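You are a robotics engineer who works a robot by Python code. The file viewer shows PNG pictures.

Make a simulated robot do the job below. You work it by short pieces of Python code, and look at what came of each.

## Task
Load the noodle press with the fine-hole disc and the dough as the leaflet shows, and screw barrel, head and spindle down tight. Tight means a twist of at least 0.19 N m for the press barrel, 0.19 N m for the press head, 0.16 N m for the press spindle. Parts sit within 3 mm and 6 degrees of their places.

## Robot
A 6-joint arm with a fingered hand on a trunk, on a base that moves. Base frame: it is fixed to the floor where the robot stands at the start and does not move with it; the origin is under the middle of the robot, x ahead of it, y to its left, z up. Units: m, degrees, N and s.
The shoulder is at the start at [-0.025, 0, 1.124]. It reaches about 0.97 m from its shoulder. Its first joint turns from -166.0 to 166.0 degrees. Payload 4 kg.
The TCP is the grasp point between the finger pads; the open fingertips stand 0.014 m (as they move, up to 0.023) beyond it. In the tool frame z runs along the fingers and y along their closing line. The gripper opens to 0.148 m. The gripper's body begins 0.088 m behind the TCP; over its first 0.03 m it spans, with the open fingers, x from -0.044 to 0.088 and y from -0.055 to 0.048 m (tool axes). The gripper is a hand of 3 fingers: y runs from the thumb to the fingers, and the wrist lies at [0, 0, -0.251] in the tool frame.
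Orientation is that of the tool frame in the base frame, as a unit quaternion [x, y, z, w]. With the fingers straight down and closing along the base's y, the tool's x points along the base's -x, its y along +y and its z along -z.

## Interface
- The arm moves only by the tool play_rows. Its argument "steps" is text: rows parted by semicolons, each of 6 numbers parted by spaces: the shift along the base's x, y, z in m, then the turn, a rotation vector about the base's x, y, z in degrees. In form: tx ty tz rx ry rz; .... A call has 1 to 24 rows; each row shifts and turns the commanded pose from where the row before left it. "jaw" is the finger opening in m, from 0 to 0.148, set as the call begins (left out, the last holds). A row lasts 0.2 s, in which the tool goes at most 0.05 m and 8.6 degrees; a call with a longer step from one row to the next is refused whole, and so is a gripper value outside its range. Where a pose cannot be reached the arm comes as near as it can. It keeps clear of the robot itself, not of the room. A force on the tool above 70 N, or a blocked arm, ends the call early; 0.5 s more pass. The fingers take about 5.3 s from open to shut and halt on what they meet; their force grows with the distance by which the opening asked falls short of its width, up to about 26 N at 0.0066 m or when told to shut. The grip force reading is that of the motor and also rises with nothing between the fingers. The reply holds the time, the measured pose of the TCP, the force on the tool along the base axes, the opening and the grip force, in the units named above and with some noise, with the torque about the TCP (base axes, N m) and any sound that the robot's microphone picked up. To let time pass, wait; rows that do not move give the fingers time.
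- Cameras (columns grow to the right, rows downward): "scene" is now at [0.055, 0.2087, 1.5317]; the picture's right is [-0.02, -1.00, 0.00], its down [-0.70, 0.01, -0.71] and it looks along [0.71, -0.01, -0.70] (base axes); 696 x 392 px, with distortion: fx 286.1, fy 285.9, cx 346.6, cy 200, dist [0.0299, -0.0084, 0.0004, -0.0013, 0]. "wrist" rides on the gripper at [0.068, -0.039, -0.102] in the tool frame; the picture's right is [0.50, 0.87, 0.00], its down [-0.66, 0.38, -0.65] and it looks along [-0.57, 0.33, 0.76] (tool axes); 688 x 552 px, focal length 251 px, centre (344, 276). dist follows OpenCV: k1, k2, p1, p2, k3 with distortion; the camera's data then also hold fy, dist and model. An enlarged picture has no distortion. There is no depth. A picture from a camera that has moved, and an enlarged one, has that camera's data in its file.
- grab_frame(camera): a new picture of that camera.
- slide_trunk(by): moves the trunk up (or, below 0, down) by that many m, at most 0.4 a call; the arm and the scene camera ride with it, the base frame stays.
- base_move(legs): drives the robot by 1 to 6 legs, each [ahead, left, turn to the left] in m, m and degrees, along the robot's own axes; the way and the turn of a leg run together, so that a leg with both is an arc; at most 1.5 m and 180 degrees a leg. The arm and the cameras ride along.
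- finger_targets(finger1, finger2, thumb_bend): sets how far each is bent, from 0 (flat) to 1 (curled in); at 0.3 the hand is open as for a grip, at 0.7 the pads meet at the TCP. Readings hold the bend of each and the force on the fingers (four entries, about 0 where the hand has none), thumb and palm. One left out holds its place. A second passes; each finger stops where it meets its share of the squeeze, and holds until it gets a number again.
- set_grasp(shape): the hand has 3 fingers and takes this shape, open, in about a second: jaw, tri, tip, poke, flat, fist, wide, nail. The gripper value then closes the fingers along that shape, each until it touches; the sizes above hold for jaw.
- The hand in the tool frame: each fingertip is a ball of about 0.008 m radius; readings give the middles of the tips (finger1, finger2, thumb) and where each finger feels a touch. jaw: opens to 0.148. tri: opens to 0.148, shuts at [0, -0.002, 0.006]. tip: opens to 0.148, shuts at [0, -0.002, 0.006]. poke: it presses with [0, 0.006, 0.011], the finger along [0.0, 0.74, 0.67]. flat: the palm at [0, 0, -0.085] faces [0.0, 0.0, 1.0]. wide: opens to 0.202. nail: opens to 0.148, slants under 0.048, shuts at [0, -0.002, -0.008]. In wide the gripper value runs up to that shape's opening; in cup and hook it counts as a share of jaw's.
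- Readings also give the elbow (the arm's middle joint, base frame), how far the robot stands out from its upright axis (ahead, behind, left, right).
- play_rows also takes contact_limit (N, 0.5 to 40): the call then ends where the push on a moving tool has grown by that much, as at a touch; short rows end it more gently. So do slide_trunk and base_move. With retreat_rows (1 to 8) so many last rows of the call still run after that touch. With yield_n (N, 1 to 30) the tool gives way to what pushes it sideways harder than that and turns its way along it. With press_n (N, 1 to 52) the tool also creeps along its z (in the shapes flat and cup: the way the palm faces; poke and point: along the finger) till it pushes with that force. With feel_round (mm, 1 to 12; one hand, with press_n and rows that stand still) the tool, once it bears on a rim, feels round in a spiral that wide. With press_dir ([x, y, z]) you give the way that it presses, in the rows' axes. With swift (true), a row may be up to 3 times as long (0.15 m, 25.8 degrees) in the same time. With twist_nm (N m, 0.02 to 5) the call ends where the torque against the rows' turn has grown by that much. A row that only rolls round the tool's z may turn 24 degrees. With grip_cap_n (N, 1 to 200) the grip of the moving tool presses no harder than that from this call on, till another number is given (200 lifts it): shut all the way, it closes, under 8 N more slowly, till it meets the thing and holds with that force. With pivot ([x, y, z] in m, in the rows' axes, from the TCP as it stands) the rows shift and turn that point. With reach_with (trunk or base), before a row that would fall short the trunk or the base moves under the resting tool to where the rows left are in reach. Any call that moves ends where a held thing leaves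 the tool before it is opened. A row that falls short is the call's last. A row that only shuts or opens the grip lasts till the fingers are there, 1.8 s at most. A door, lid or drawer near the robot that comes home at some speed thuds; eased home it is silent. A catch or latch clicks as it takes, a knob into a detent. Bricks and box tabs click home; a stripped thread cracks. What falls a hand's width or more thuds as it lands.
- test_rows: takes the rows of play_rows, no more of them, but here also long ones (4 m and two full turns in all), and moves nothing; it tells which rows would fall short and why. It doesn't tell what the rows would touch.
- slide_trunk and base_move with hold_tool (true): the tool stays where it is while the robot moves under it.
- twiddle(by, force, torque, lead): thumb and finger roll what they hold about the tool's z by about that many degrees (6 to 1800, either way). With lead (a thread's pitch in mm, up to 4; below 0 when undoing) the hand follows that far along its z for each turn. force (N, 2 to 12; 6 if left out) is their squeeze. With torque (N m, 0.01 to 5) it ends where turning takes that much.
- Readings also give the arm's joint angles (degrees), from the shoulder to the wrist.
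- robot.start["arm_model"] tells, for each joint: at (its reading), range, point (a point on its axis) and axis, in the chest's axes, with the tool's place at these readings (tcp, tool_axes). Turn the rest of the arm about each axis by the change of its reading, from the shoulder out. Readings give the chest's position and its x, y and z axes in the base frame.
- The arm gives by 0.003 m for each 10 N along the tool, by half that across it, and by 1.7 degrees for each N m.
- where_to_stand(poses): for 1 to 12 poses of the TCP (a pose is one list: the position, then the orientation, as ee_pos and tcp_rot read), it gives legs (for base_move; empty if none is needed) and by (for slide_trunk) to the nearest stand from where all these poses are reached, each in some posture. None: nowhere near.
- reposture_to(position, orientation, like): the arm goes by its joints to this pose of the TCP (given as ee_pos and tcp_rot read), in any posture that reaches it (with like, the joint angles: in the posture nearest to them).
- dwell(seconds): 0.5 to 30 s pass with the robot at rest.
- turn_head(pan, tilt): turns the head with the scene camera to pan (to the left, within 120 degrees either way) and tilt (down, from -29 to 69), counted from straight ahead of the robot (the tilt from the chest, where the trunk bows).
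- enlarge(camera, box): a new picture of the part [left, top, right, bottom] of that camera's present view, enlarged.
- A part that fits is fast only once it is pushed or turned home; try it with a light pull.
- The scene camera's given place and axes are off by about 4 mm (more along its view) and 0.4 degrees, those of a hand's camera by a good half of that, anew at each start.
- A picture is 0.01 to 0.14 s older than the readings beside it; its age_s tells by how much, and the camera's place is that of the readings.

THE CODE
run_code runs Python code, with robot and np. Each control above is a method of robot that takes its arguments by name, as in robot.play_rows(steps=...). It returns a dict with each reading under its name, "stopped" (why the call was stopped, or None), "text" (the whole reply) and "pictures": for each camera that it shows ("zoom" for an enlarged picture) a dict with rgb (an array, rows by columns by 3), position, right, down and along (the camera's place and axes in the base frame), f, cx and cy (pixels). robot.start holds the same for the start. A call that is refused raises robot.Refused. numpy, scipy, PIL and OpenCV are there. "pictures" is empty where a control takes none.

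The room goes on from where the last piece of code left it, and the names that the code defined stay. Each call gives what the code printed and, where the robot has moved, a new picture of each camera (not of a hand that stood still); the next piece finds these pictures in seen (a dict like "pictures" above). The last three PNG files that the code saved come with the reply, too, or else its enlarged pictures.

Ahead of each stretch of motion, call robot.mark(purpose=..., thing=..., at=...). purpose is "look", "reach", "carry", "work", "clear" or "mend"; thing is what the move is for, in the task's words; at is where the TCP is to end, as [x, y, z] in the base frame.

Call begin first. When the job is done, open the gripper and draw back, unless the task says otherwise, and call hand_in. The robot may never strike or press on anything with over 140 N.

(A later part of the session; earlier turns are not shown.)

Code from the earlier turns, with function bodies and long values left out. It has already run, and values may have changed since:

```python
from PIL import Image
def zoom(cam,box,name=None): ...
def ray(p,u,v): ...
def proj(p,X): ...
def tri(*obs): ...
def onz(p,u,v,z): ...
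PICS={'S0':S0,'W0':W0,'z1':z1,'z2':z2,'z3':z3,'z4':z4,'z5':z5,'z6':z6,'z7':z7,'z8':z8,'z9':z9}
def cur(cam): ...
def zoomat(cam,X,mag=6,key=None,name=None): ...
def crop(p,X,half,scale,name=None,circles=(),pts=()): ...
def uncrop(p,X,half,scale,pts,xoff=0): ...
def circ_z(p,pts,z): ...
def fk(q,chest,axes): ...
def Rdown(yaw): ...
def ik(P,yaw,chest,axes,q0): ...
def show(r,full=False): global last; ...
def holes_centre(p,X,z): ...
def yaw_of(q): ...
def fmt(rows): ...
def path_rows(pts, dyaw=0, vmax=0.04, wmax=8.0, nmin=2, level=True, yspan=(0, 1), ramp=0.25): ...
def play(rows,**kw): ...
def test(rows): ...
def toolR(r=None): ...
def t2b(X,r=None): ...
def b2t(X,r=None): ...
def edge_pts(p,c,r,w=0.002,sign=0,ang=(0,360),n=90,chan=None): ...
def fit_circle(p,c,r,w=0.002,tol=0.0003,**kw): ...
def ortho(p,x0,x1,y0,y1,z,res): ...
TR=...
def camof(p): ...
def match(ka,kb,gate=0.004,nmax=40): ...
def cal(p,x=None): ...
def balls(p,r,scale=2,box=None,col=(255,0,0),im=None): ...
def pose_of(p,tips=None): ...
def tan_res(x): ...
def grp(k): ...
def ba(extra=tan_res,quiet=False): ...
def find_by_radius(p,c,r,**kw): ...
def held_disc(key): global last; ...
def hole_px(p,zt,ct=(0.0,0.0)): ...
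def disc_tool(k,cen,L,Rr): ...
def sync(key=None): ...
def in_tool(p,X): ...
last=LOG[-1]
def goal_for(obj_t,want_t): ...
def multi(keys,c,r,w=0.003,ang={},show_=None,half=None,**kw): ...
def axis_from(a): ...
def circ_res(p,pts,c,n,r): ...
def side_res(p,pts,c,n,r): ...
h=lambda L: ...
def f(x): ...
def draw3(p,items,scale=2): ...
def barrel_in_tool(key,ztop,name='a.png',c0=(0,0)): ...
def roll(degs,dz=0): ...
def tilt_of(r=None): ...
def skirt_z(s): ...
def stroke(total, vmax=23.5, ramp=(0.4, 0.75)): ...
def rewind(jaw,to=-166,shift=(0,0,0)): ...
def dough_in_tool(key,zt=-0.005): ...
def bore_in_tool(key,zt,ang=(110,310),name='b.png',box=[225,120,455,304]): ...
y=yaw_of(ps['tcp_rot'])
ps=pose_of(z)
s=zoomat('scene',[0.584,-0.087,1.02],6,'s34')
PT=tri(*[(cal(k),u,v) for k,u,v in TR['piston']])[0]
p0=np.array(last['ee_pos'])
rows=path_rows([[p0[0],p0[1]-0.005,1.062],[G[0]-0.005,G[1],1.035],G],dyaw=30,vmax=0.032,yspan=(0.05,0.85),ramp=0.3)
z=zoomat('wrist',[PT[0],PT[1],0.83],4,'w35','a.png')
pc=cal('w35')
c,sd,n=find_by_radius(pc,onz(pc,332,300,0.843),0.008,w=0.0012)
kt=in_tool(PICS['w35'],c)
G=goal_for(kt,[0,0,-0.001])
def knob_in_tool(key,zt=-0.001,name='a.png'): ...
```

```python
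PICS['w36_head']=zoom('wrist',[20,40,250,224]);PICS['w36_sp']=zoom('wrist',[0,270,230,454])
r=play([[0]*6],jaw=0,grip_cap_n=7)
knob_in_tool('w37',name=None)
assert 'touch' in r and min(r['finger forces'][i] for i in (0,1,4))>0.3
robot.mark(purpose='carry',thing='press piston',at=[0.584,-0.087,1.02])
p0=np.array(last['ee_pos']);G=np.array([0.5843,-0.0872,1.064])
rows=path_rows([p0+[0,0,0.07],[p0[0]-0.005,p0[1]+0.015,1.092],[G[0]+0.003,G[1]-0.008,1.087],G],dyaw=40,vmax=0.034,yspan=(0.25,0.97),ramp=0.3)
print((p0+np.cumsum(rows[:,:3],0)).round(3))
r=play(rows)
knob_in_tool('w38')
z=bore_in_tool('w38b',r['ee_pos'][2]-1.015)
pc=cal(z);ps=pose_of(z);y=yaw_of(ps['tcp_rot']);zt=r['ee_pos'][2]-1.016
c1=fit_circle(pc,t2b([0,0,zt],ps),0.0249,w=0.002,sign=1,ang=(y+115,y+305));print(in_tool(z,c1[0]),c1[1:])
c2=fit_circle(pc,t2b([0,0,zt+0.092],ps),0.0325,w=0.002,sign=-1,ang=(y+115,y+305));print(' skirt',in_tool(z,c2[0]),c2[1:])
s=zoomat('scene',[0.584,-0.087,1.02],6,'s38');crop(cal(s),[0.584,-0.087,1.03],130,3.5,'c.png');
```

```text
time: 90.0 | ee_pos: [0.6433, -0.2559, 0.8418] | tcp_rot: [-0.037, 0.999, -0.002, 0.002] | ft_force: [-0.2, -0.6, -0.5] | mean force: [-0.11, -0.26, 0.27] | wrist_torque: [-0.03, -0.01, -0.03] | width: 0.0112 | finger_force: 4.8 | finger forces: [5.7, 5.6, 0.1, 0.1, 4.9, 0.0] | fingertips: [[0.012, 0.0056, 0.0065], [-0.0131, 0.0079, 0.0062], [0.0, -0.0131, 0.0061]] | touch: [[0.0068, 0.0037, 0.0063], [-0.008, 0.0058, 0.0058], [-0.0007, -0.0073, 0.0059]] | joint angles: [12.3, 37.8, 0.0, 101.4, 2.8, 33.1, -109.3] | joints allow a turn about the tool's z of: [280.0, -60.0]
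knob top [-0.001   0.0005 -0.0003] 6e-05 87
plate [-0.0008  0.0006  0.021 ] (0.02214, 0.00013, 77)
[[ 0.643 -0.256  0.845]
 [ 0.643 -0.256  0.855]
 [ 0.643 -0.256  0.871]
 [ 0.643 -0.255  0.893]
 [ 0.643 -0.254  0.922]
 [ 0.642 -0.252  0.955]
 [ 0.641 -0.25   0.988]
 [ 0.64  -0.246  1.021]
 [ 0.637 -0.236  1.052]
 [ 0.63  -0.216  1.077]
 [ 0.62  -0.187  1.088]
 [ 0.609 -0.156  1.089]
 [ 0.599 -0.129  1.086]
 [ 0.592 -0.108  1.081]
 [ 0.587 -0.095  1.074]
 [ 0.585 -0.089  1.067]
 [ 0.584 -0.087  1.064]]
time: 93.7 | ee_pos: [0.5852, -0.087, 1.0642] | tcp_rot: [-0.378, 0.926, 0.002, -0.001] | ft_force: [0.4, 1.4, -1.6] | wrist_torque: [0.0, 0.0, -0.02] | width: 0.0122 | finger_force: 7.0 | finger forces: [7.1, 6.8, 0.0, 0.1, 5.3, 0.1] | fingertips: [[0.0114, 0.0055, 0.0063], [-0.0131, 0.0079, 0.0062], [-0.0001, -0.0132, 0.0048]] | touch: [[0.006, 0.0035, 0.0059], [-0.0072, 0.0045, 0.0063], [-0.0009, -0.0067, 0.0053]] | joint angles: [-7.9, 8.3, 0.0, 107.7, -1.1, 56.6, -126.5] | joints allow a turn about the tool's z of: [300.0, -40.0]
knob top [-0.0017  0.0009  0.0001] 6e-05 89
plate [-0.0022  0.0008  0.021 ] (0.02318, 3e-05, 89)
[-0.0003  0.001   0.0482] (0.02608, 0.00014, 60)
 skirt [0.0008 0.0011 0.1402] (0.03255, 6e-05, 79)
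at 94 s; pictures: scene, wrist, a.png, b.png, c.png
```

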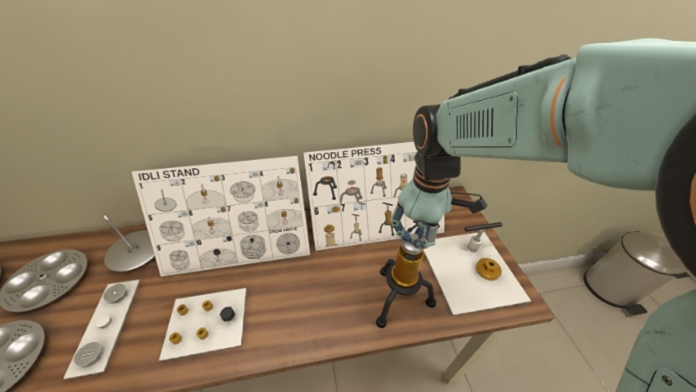

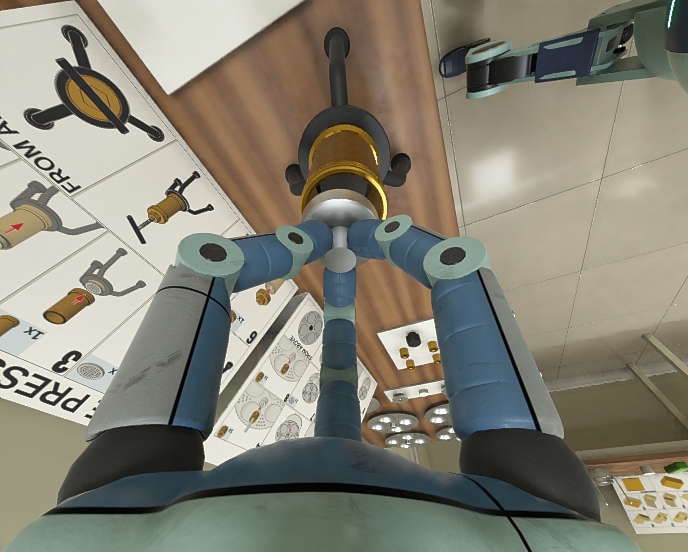

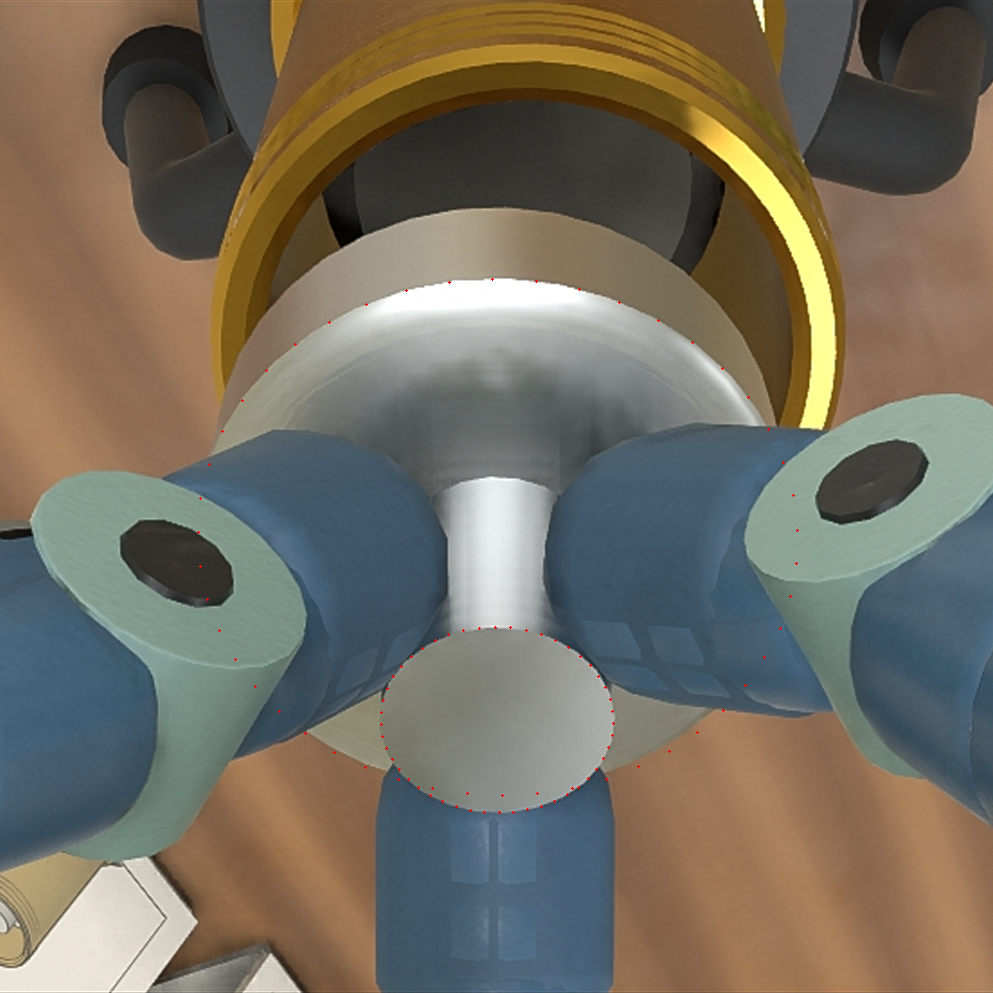

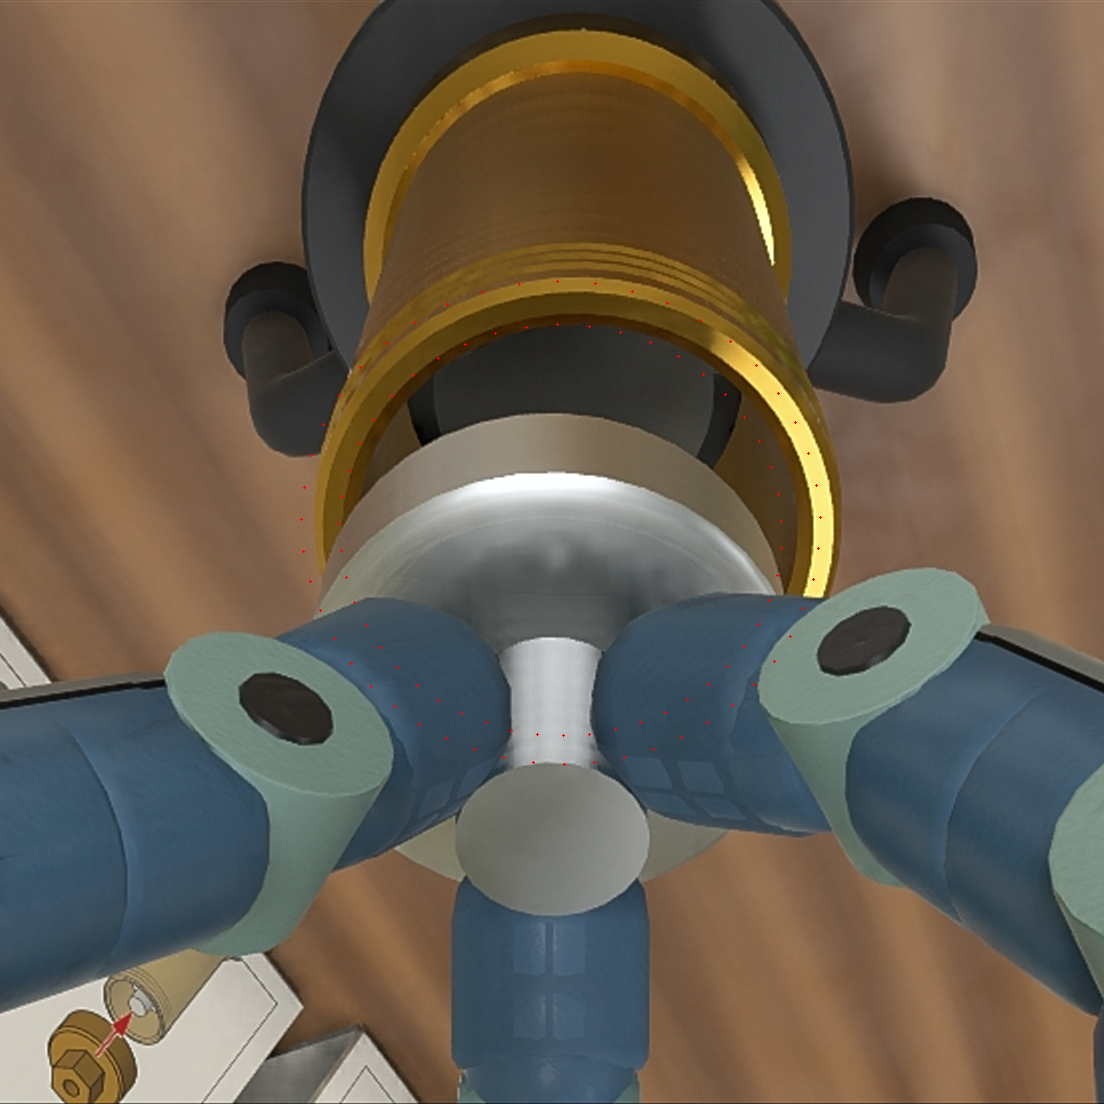

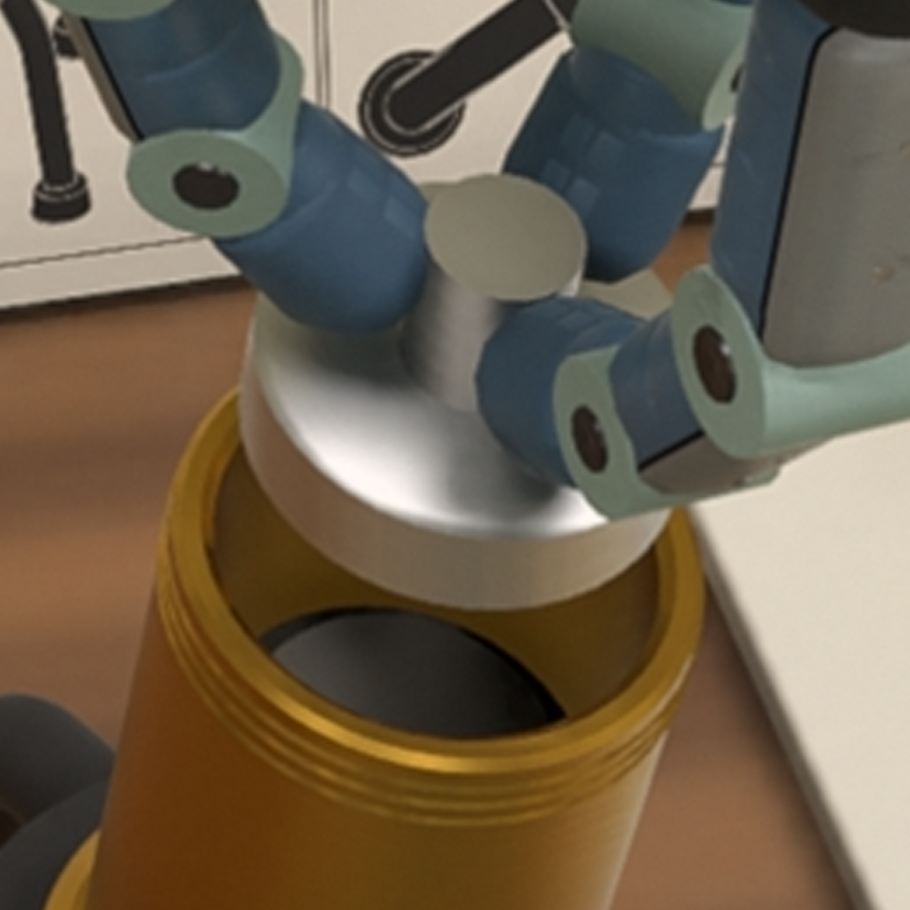

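```python
r=play([[-0.0007,-0.0005,-0.003,0,0,0],[-0.0011,-0.0007,-0.005,0,0,0],[0,0,-0.003,0,0,0]])
def piston_align(key):
    knob_in_tool(key,name=None)
    z=bore_in_tool(key+'b',last['ee_pos'][2]-1.015)
    pc=cal(z);ps=pose_of(z);y=yaw_of(ps['tcp_rot']);zt=last['ee_pos'][2]-1.016
    c2=fit_circle(pc,t2b([-0.001,0,zt+0.092],ps),0.0325,w=0.002,sign=-1,ang=(y+125,y+295));print(' skirt',in_tool(z,c2[0]),c2[1:])
    s=zoomat('scene',[0.584,-0.087,1.02],6,key+'s');crop(cal(s),[0.584,-0.087,1.02],130,3.5,'c.png')
piston_align('w39')
```

```text
time: 94.6 | ee_pos: [0.5839, -0.09, 1.0529] | tcp_rot: [-0.378, 0.926, 0.003, -0.001] | ft_force: [0.1, -0.5, 0.2] | wrist_torque: [0.01, -0.01, 0.03] | width: 0.0122 | finger_force: 6.8 | finger forces: [7.0, 6.8, 0.1, 0.1, 5.2, 0.0] | fingertips: [[0.0114, 0.0055, 0.0063], [-0.0131, 0.0079, 0.0062], [-0.0001, -0.0132, 0.0048]] | touch: [[0.0059, 0.0033, 0.0063], [-0.0075, 0.0046, 0.0059], [-0.0012, -0.0075, 0.0055]] | joint angles: [-7.6, 8.7, 0.0, 109.1, -1.0, 54.7, -126.8] | joints allow a turn about the tool's z of: [300.0, -40.0]
knob top [-0.0016  0.0008 -0.    ] 8e-05 90
plate [-0.0022  0.0008  0.021 ] (0.02317, 3e-05, 90)
 skirt [-0.0024  0.0006  0.1289] (0.03251, 5e-05, 87)
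at 95 s; pictures: scene, wrist, b.png, c.png
```

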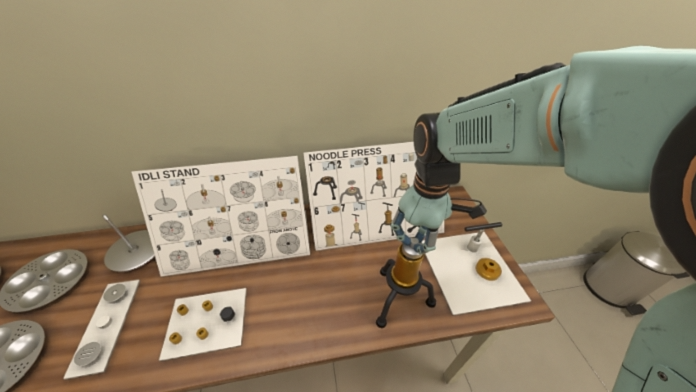

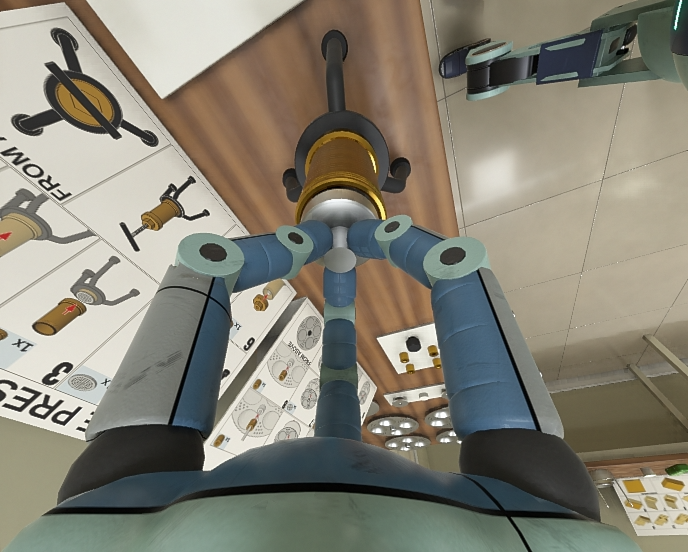

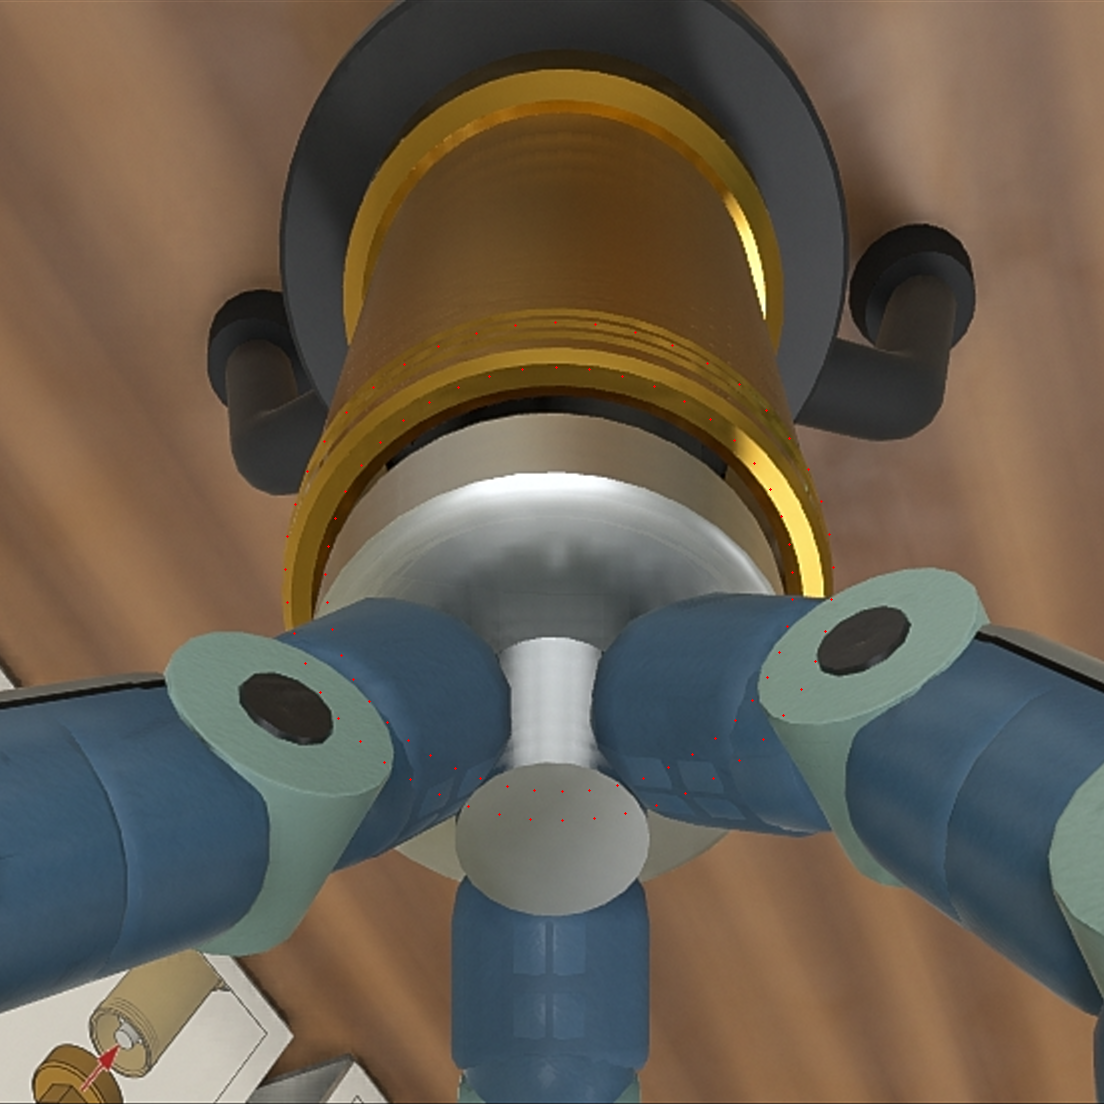

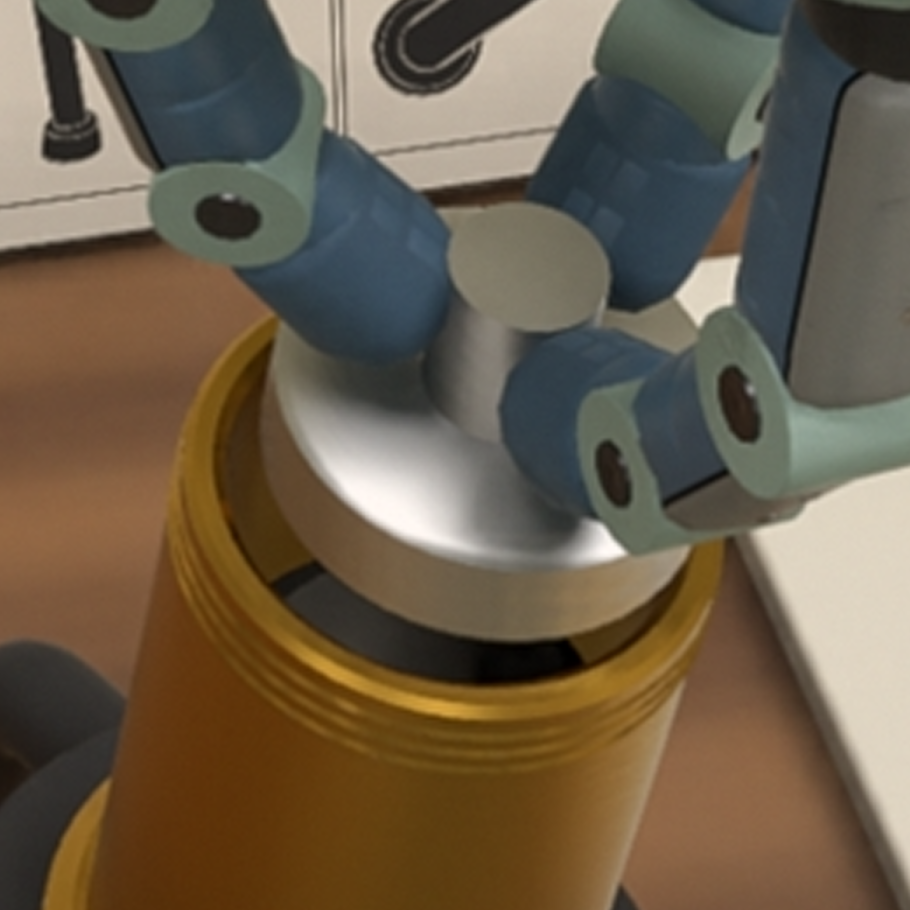

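```python
r=play([[0.0001,0.0003,-0.003,0,0,0]]+[[0,0,-0.0035,0,0,0]]*6+[[0,0,-0.0012,0,0,0]],contact_limit=4)
piston_align('w40')
```

```text
time: 96.0 | ee_pos: [0.5847, -0.0882, 1.0454] | tcp_rot: [-0.378, 0.926, 0.002, 0.0] | ft_force: [-1.0, 1.1, 0.9] | wrist_torque: [0.0, 0.01, 0.03] | width: 0.0131 | finger_force: 7.0 | finger forces: [7.1, 7.3, 0.0, 0.0, 4.4, 0.0] | fingertips: [[0.0112, 0.0072, 0.0065], [-0.0134, 0.0075, 0.0044], [0.0001, -0.012, 0.0053]] | touch: [[0.0061, 0.0049, 0.0062], [-0.0083, 0.0058, 0.0041], [-0.0015, -0.0064, 0.0054]] | joint angles: [-7.6, 9.4, 0.0, 109.6, -1.0, 53.5, -126.7] | joints allow a turn about the tool's z of: [300.0, -40.0] | stopped in row 5: the force on the tool changed by as much as was asked; the commanded pose now lies on the row's line, as far along as the tool got
knob top [-0.0019  0.0016 -0.0003] 0.00011 89
plate [-0.0015  0.0011  0.021 ] (0.02529, 0.00014, 52)
 skirt [-0.0012  0.0008  0.1214] (0.03258, 5e-05, 90)
at 96 s; pictures: scene, wrist, b.png, c.png
```

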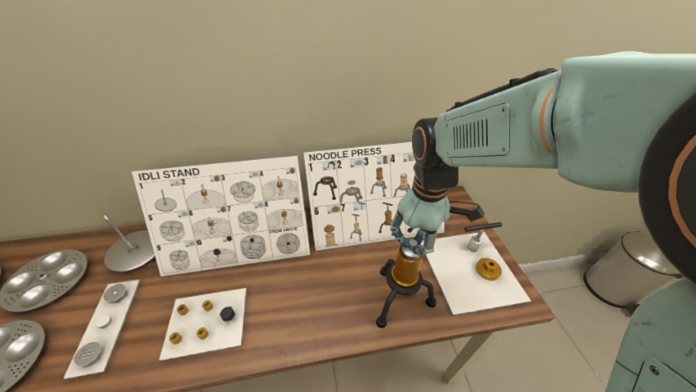

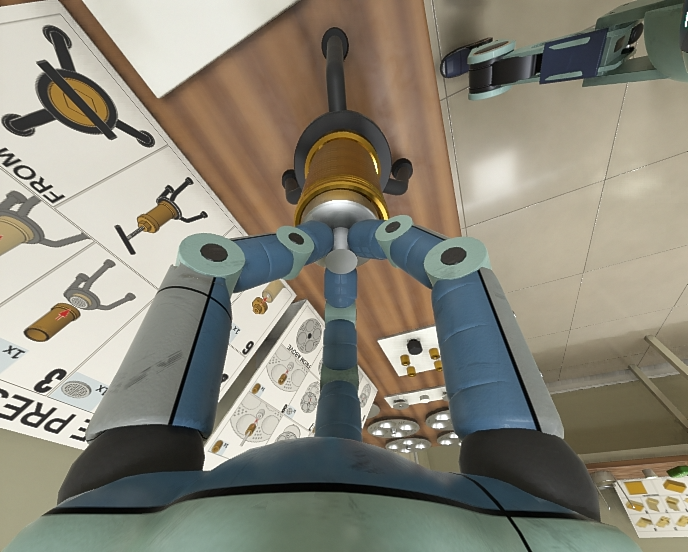

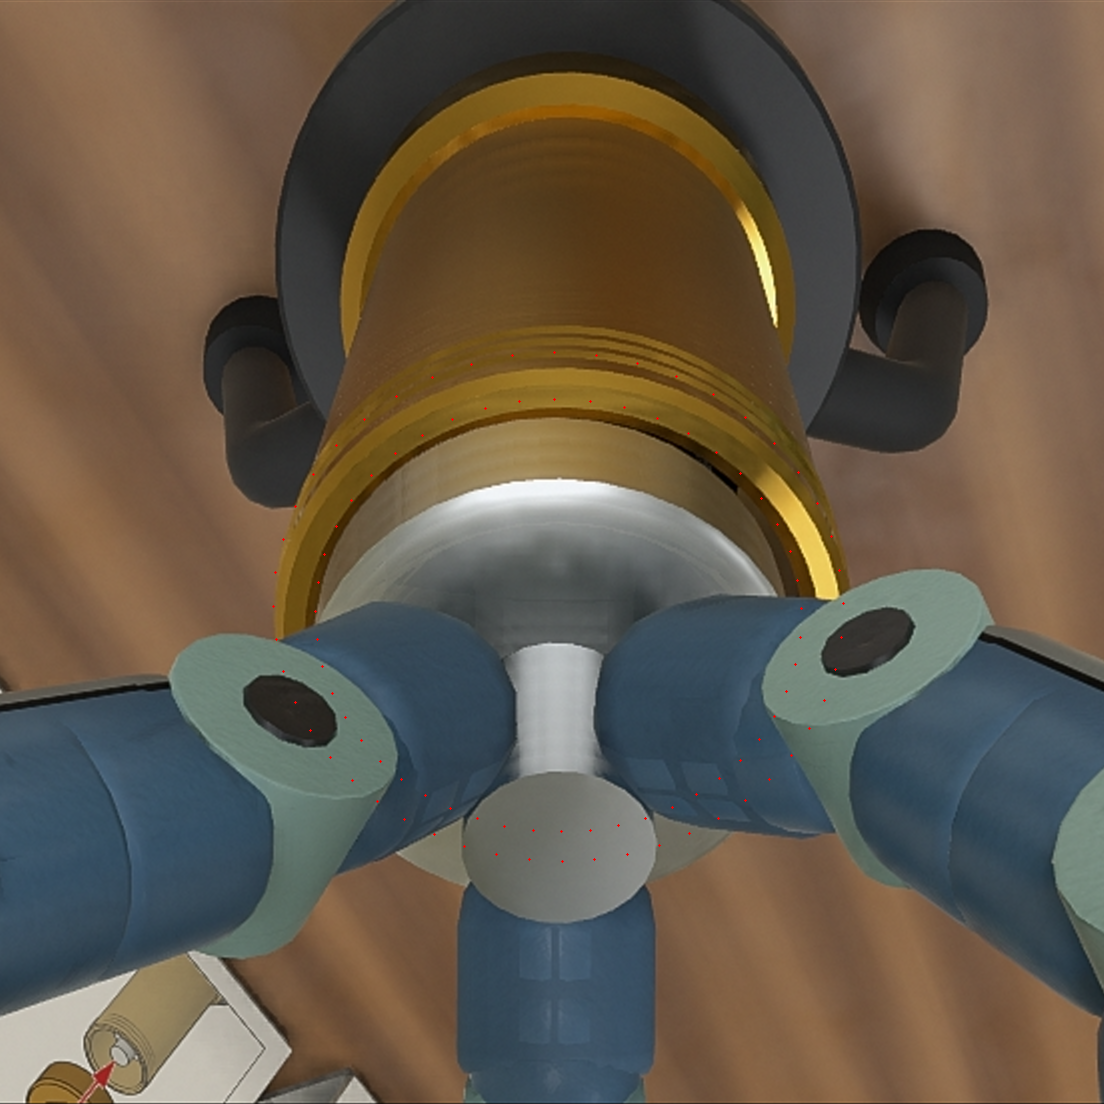

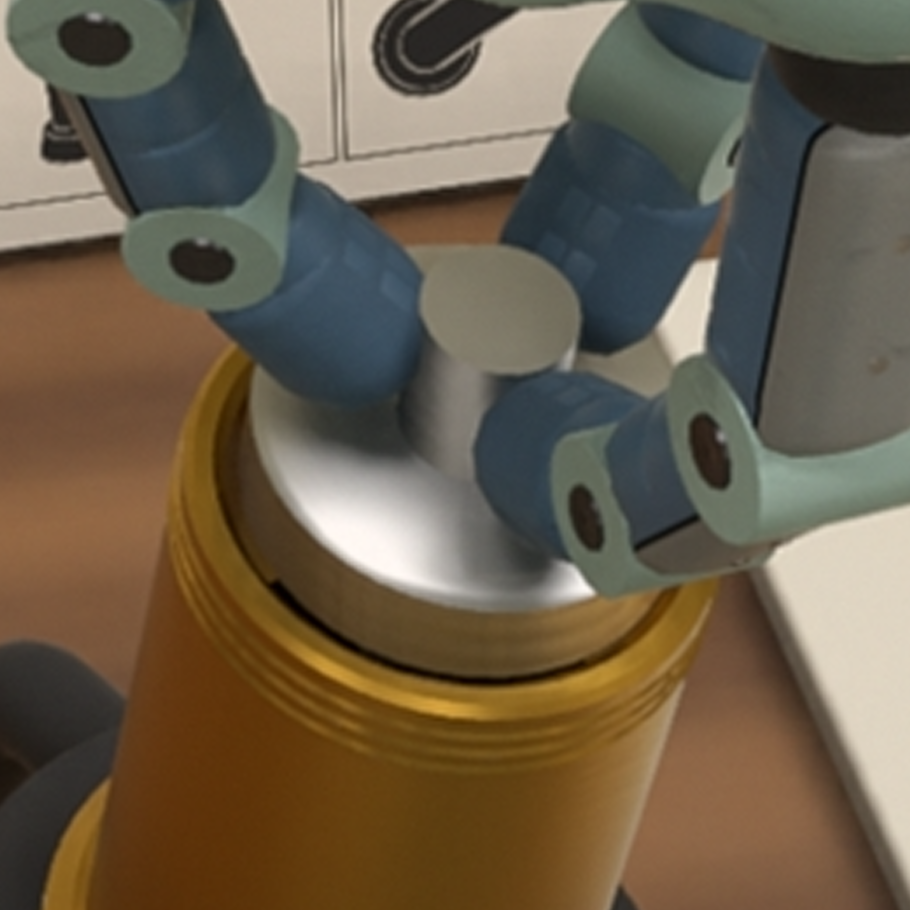

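```python
r=play([[-0.0012,0.0007,0.0,0,0,0],[0,0,-0.0015,0,0,0]]+[[0,0,-0.0028,0,0,0]]*5+[[0,0,-0.0015,0,0,0]],contact_limit=5)
piston_align('w41')
```

```text
time: 98.0 | ee_pos: [0.5828, -0.0889, 1.0272] | tcp_rot: [-0.378, 0.926, 0.003, -0.001] | ft_force: [0.1, 0.3, -0.7] | wrist_torque: [0.0, 0.04, -0.04] | width: 0.0131 | finger_force: 7.6 | finger forces: [6.7, 6.7, 0.0, 0.0, 4.8, 0.0] | fingertips: [[0.0105, 0.0054, 0.0061], [-0.0134, 0.0075, 0.0044], [0.0, -0.0121, 0.005]] | touch: [[0.0057, 0.0033, 0.0055], [-0.0073, 0.0068, 0.0051], [-0.001, -0.0064, 0.0051]] | joint angles: [-7.7, 10.8, 0.0, 111.0, -1.1, 50.8, -126.5] | joints allow a turn about the tool's z of: [300.0, -40.0]
knob top [-0.0013  0.0011 -0.0006] 7e-05 90
plate [-0.0074  0.0037  0.021 ] (0.02952, 7e-05, 90)
 skirt [-0.0014 -0.0001  0.1032] (0.03253, 4e-05, 90)
at 98 s; pictures: scene, wrist, b.png, c.png
```

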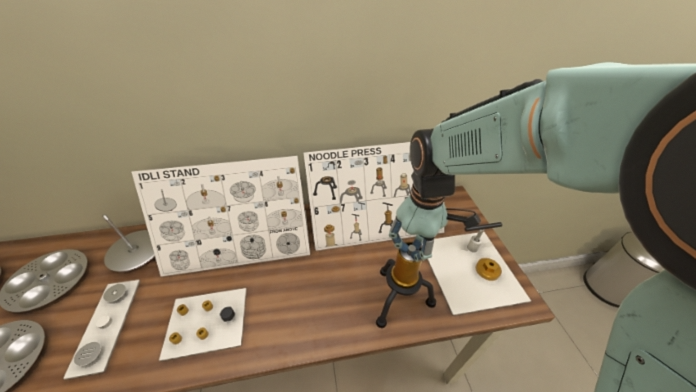

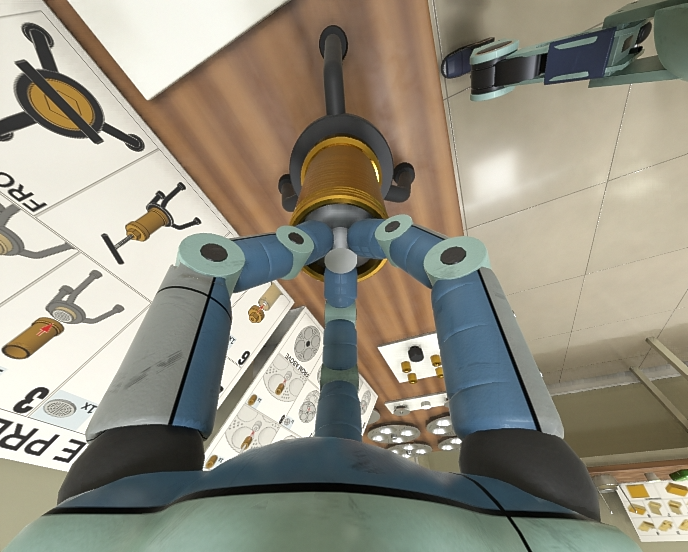

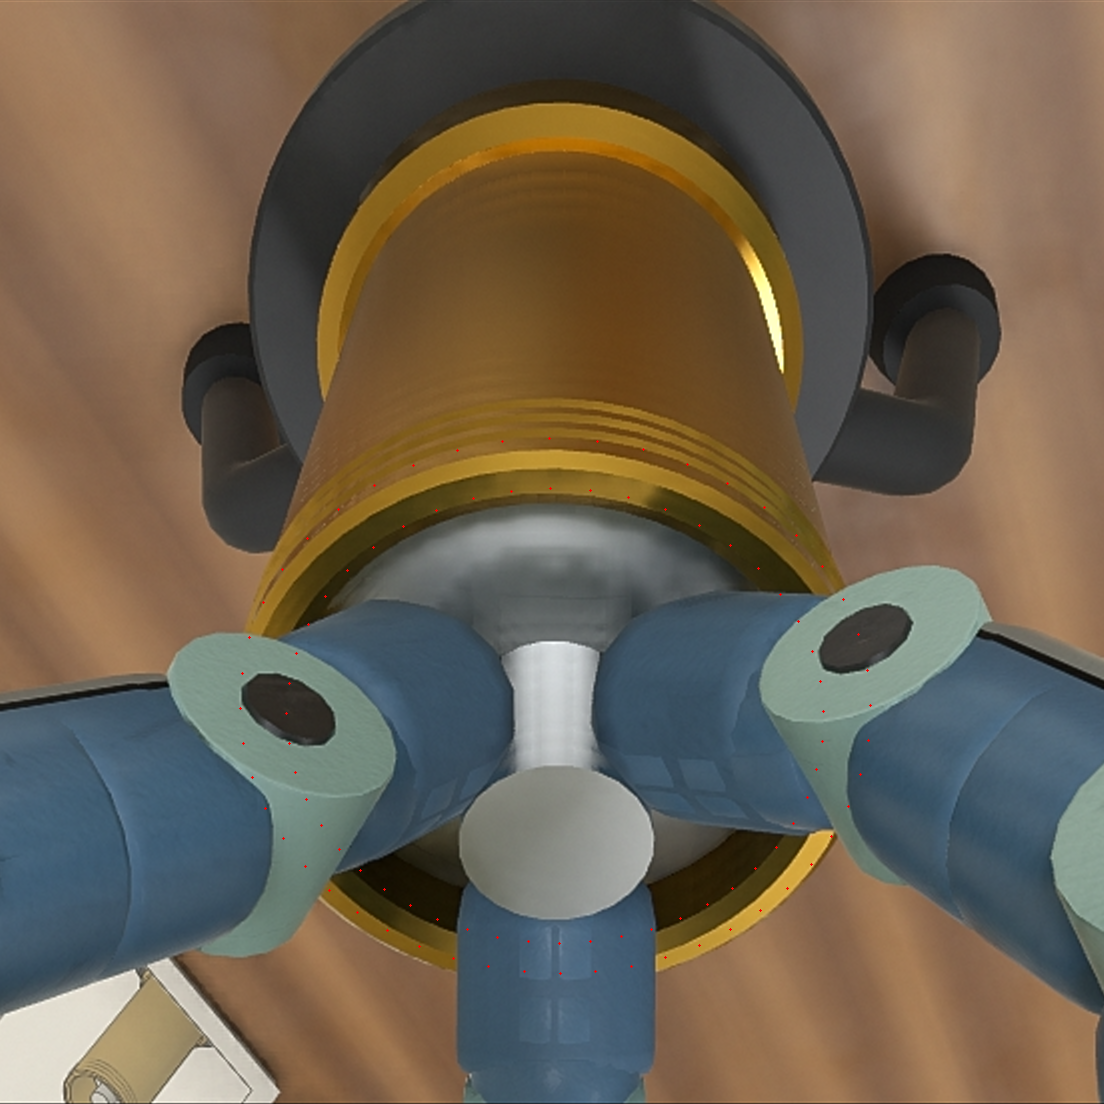

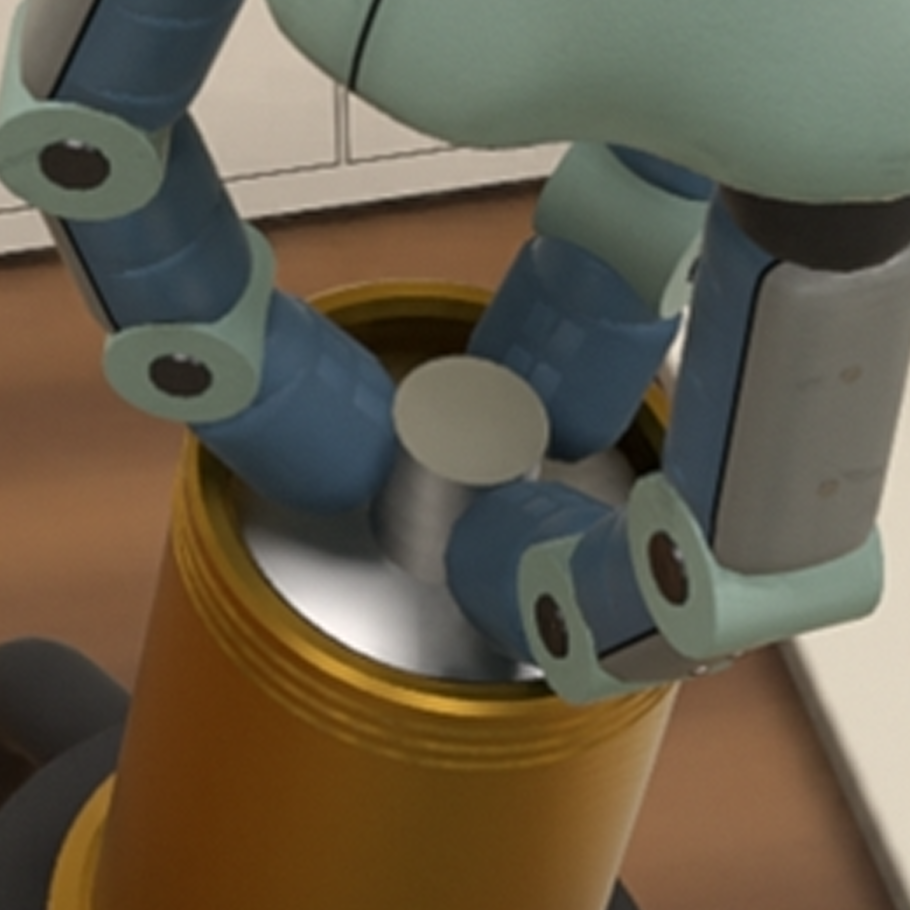

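```python
robot.mark(purpose='clear',thing='press piston',at=[0.583,-0.088,1.028])
r=play([[0]*6],jaw=0.019)
t=knob_in_tool('w42',zt=0.015);print(t2b(t))
Image.fromarray(np.hstack([PICS['w35_head']['rgb'],PICS['w36_head']['rgb']])).save('b.png')
Image.fromarray(PICS['w36_sp']['rgb']).save('c.png')
```

```text
time: 99.1 | ee_pos: [0.5836, -0.0881, 1.0271] | tcp_rot: [-0.378, 0.926, 0.002, -0.001] | ft_force: [0.4, 0.4, -0.1] | mean force: [0.03, 0.01, -0.09] | wrist_torque: [0.03, -0.01, -0.01] | width: 0.0195 | finger_force: 0.0 | finger forces: [0.1, 0.0, 0.0, 0.1, 0.1, 0.1] | fingertips: [[0.0151, 0.0077, 0.0062], [-0.0147, 0.0071, 0.0053], [-0.0001, -0.0166, 0.0044]] | joint angles: [-7.7, 10.7, 0.0, 111.0, -1.1, 50.8, -126.5] | joints allow a turn about the tool's z of: [300.0, -40.0]
knob top [-0.001   0.0012  0.0159] 0.0001 79
plate [-0.0095  0.005   0.037 ] (0.03205, 6e-05, 79)
[ 0.5834 -0.0865  1.0112]
at 99 s; pictures: scene, wrist, a.png, b.png, c.png
```

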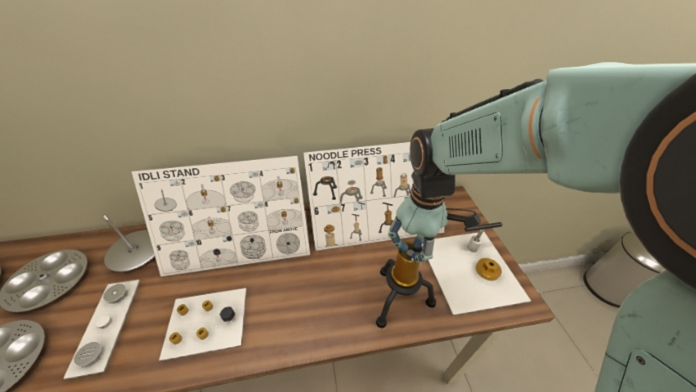

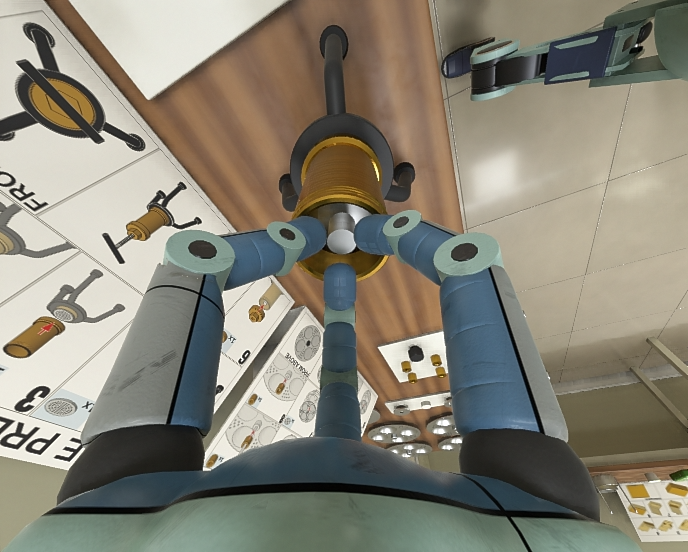

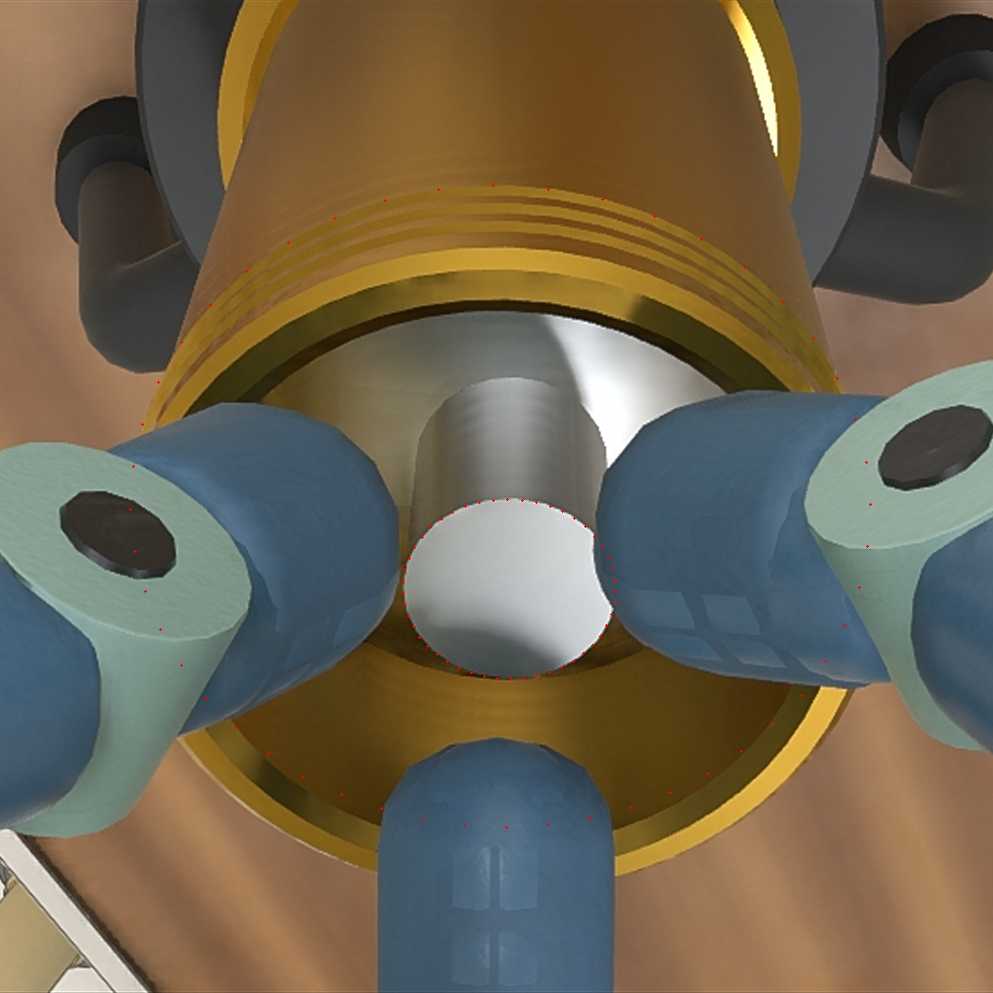

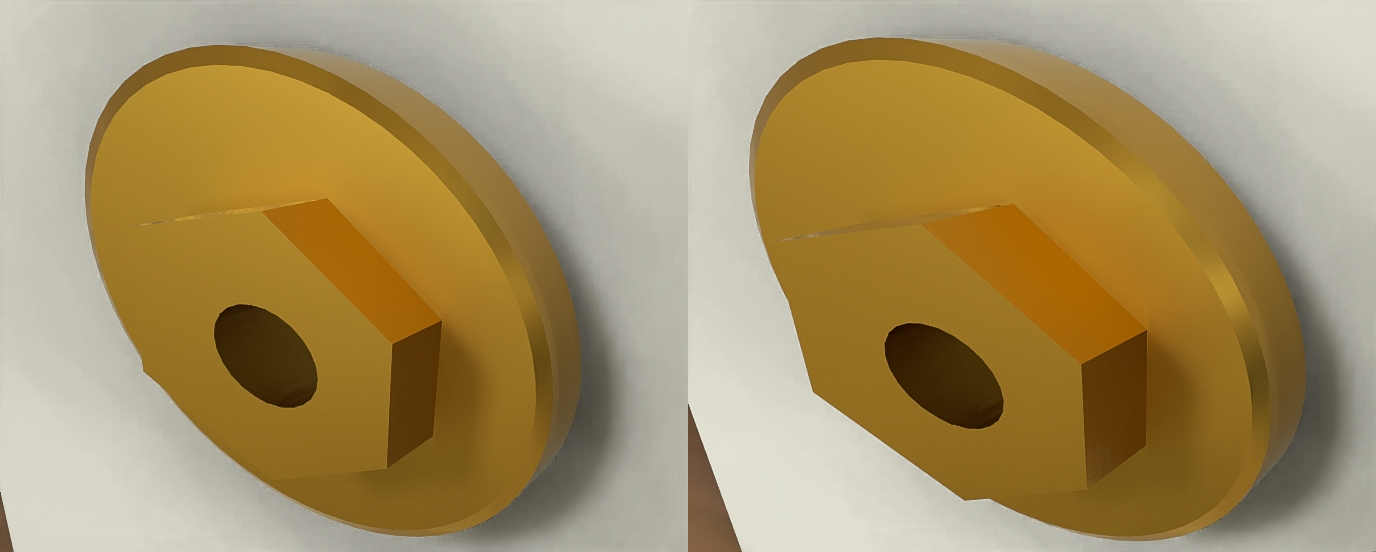

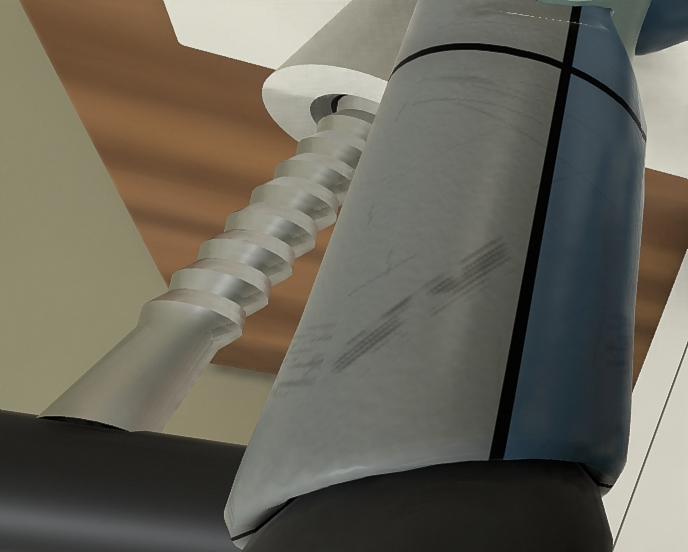

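```python
A,B,C=cal('w35_head'),cal('w36_head'),cal('w29_head')
HT,hr=multi(['w35_head','w36_head','w29_head','w34_parts','s27_parts'],np.array([0.658,-0.3547,0.8426]),0.0066,w=0.002,sign=1)
for zz in (0.826,0.828,0.83):
    print(zz,'flat',circ_z(A,[(91,200),(220,65),(440,175),(535,400),(420,531)],zz),'\n   outer',circ_z(A,[(85,190),(220,45),(450,160),(553,395),(420,537)],zz-0.002))
for zz in (0.807,0.81):print('foot',circ_z(A,[(390,70),(500,155),(582,375),(560,455)],zz))
print(fit_circle(A,HT,0.0066,sign=1))
ss=cal('s27_sp');k=390/552
E1,res=tri((ss,(1062-688)*k,206*k),(cal('w24_sp'),405,292),(cal('s1_parts'),292,58));print('bar end 1',E1,res)
E2,res=tri((ss,(1360-688)*k,163*k),(cal('w24_sp'),284,505),(cal('s1_parts'),423,41),(cal('w29_sp'),848-688,501));print('bar end 2',E2,res,np.linalg.norm(E1-E2),(E1+E2)/2,np.degrees(np.arctan2(*(E1-E2)[1::-1])))
print('holder top',tri((ss,(1156-688)*k,294*k),(cal('w24_sp'),308,198),(cal('s1_parts'),310,103),(cal('z5'),197,440),(cal('w29_sp'),1003-688,197)))
```

```text
centre [ 0.6584 -0.3549  0.8424] res [0.0004, 0.0003, 0.0005, 0.0004, 0.0003] r [0.00653, 0.00648, 0.00648, 0.00646, 0.00641] [90, 90, 90, 90, 85]
0.826 flat (array([ 0.659 , -0.3548,  0.826 ]), np.float64(0.03128), 0.00019) 
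   outer (array([ 0.659 , -0.3548,  0.824 ]), np.float64(0.03324), 8e-05)
0.828 flat (array([ 0.658, -0.354,  0.828]), np.float64(0.03087), 0.00018) 
   outer (array([ 0.658, -0.354,  0.826]), np.float64(0.0328), 8e-05)
0.83 flat (array([ 0.657 , -0.3532,  0.83  ]), np.float64(0.03045), 0.00018) 
   outer (array([ 0.657 , -0.3532,  0.828 ]), np.float64(0.03237), 8e-05)
foot (array([ 0.6595, -0.3557,  0.807 ]), np.float64(0.03408), 0.00027)
foot (array([ 0.6582, -0.3546,  0.81  ]), np.float64(0.03348), 0.00027)
(array([ 0.6589, -0.3548,  0.8424]), 0.00653, 3e-05, 90)
bar end 1 [ 0.729  -0.2848  0.9101] [0.0001, 0.0003, 0.0004]
bar end 2 [ 0.7457 -0.3927  0.9103] [0.0006, 0.0007, 0.0004, 0.0005] 0.10913742071545339 [ 0.7373 -0.3387  0.9102] 98.81282478517231
holder top (array([ 0.7368, -0.3382,  0.8512]), [0.0001, 0.0005, 0.0001, 0.0009, 0.0007])
at 99 s; pictures: none, as the robot has not moved
```

```python
p0=np.array(last['ee_pos']);G=np.array([0.6590,-0.3548,0.868])
robot.mark(purpose='reach',thing='press head',at=[0.659,-0.3548,0.824])
rows=path_rows([p0+[0,0,0.045],[G[0]-0.012,G[1]+0.004,1.05],G+[0,0,0.07],G],dyaw=-3,vmax=0.035,ramp=0.27)
rows[0,2]+=0.003;rows[3,2]-=0.003
print((p0+np.cumsum(rows[:,:3],0)).round(3))
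r=play(rows,jaw=0.080)
def head_in_tool(key,zt,name='a.png',c0=(0,0),box=[215,135,465,336]):
    z=zoom('wrist',box);PICS[key]=z;pc=cal(z);ps=pose_of(z);y=yaw_of(ps['tcp_rot'])
    c,sd,n=find_by_radius(pc,t2b([c0[0],c0[1],zt],ps),0.0065,w=0.0035,sign=1);t=in_tool(z,c);print('hole',t,sd,n)
    c2,sd,n=find_by_radius(pc,t2b(t+[0,0,0.016],ps),0.0311,w=0.0012,ang=(y+100,y+320));t2=in_tool(z,c2);print('cap flat',t2,sd,n)
    crop(pc,(344,276),276,1.8,name,circles=[(c,0.0065),(c2,0.0311)]);return t,t2
head_in_tool('w43',r['ee_pos'][2]-0.8424);
```

```text
[[ 0.584 -0.088  1.034]
 [ 0.584 -0.092  1.043]
 [ 0.587 -0.104  1.055]
 [ 0.593 -0.126  1.059]
 [ 0.6   -0.157  1.063]
 [ 0.608 -0.189  1.063]
 [ 0.616 -0.222  1.061]
 [ 0.624 -0.255  1.057]
 [ 0.632 -0.287  1.05 ]
 [ 0.64  -0.318  1.039]
 [ 0.648 -0.343  1.02 ]
 [ 0.654 -0.353  0.988]
 [ 0.656 -0.354  0.955]
 [ 0.658 -0.354  0.924]
 [ 0.659 -0.355  0.899]
 [ 0.659 -0.355  0.882]
 [ 0.659 -0.355  0.871]
 [ 0.659 -0.355  0.868]]
time: 103.1 | ee_pos: [0.6577, -0.3549, 0.8675] | tcp_rot: [-0.354, 0.935, 0.003, -0.004] | ft_force: [-0.1, 0.3, 0.3] | wrist_torque: [-0.02, -0.01, 0.01] | width: 0.0805 | finger_force: 0.1 | finger forces: [0.1, 0.0, 0.0, 0.0, 0.0, 0.1] | fingertips: [[0.0425, 0.0238, 0.0062], [-0.0421, 0.0239, 0.0064], [0.0001, -0.0478, 0.0067]] | joint angles: [22.0, 40.1, 0.0, 90.9, 4.1, 42.4, -156.8] | joints allow a turn about the tool's z of: [330.0, -10.0]
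hole [-0.0022 -0.0015  0.028 ] 4e-05 90
cap flat [-0.0022 -0.0016  0.0439] 5e-05 90
at 103 s; pictures: scene, wrist, a.png
```

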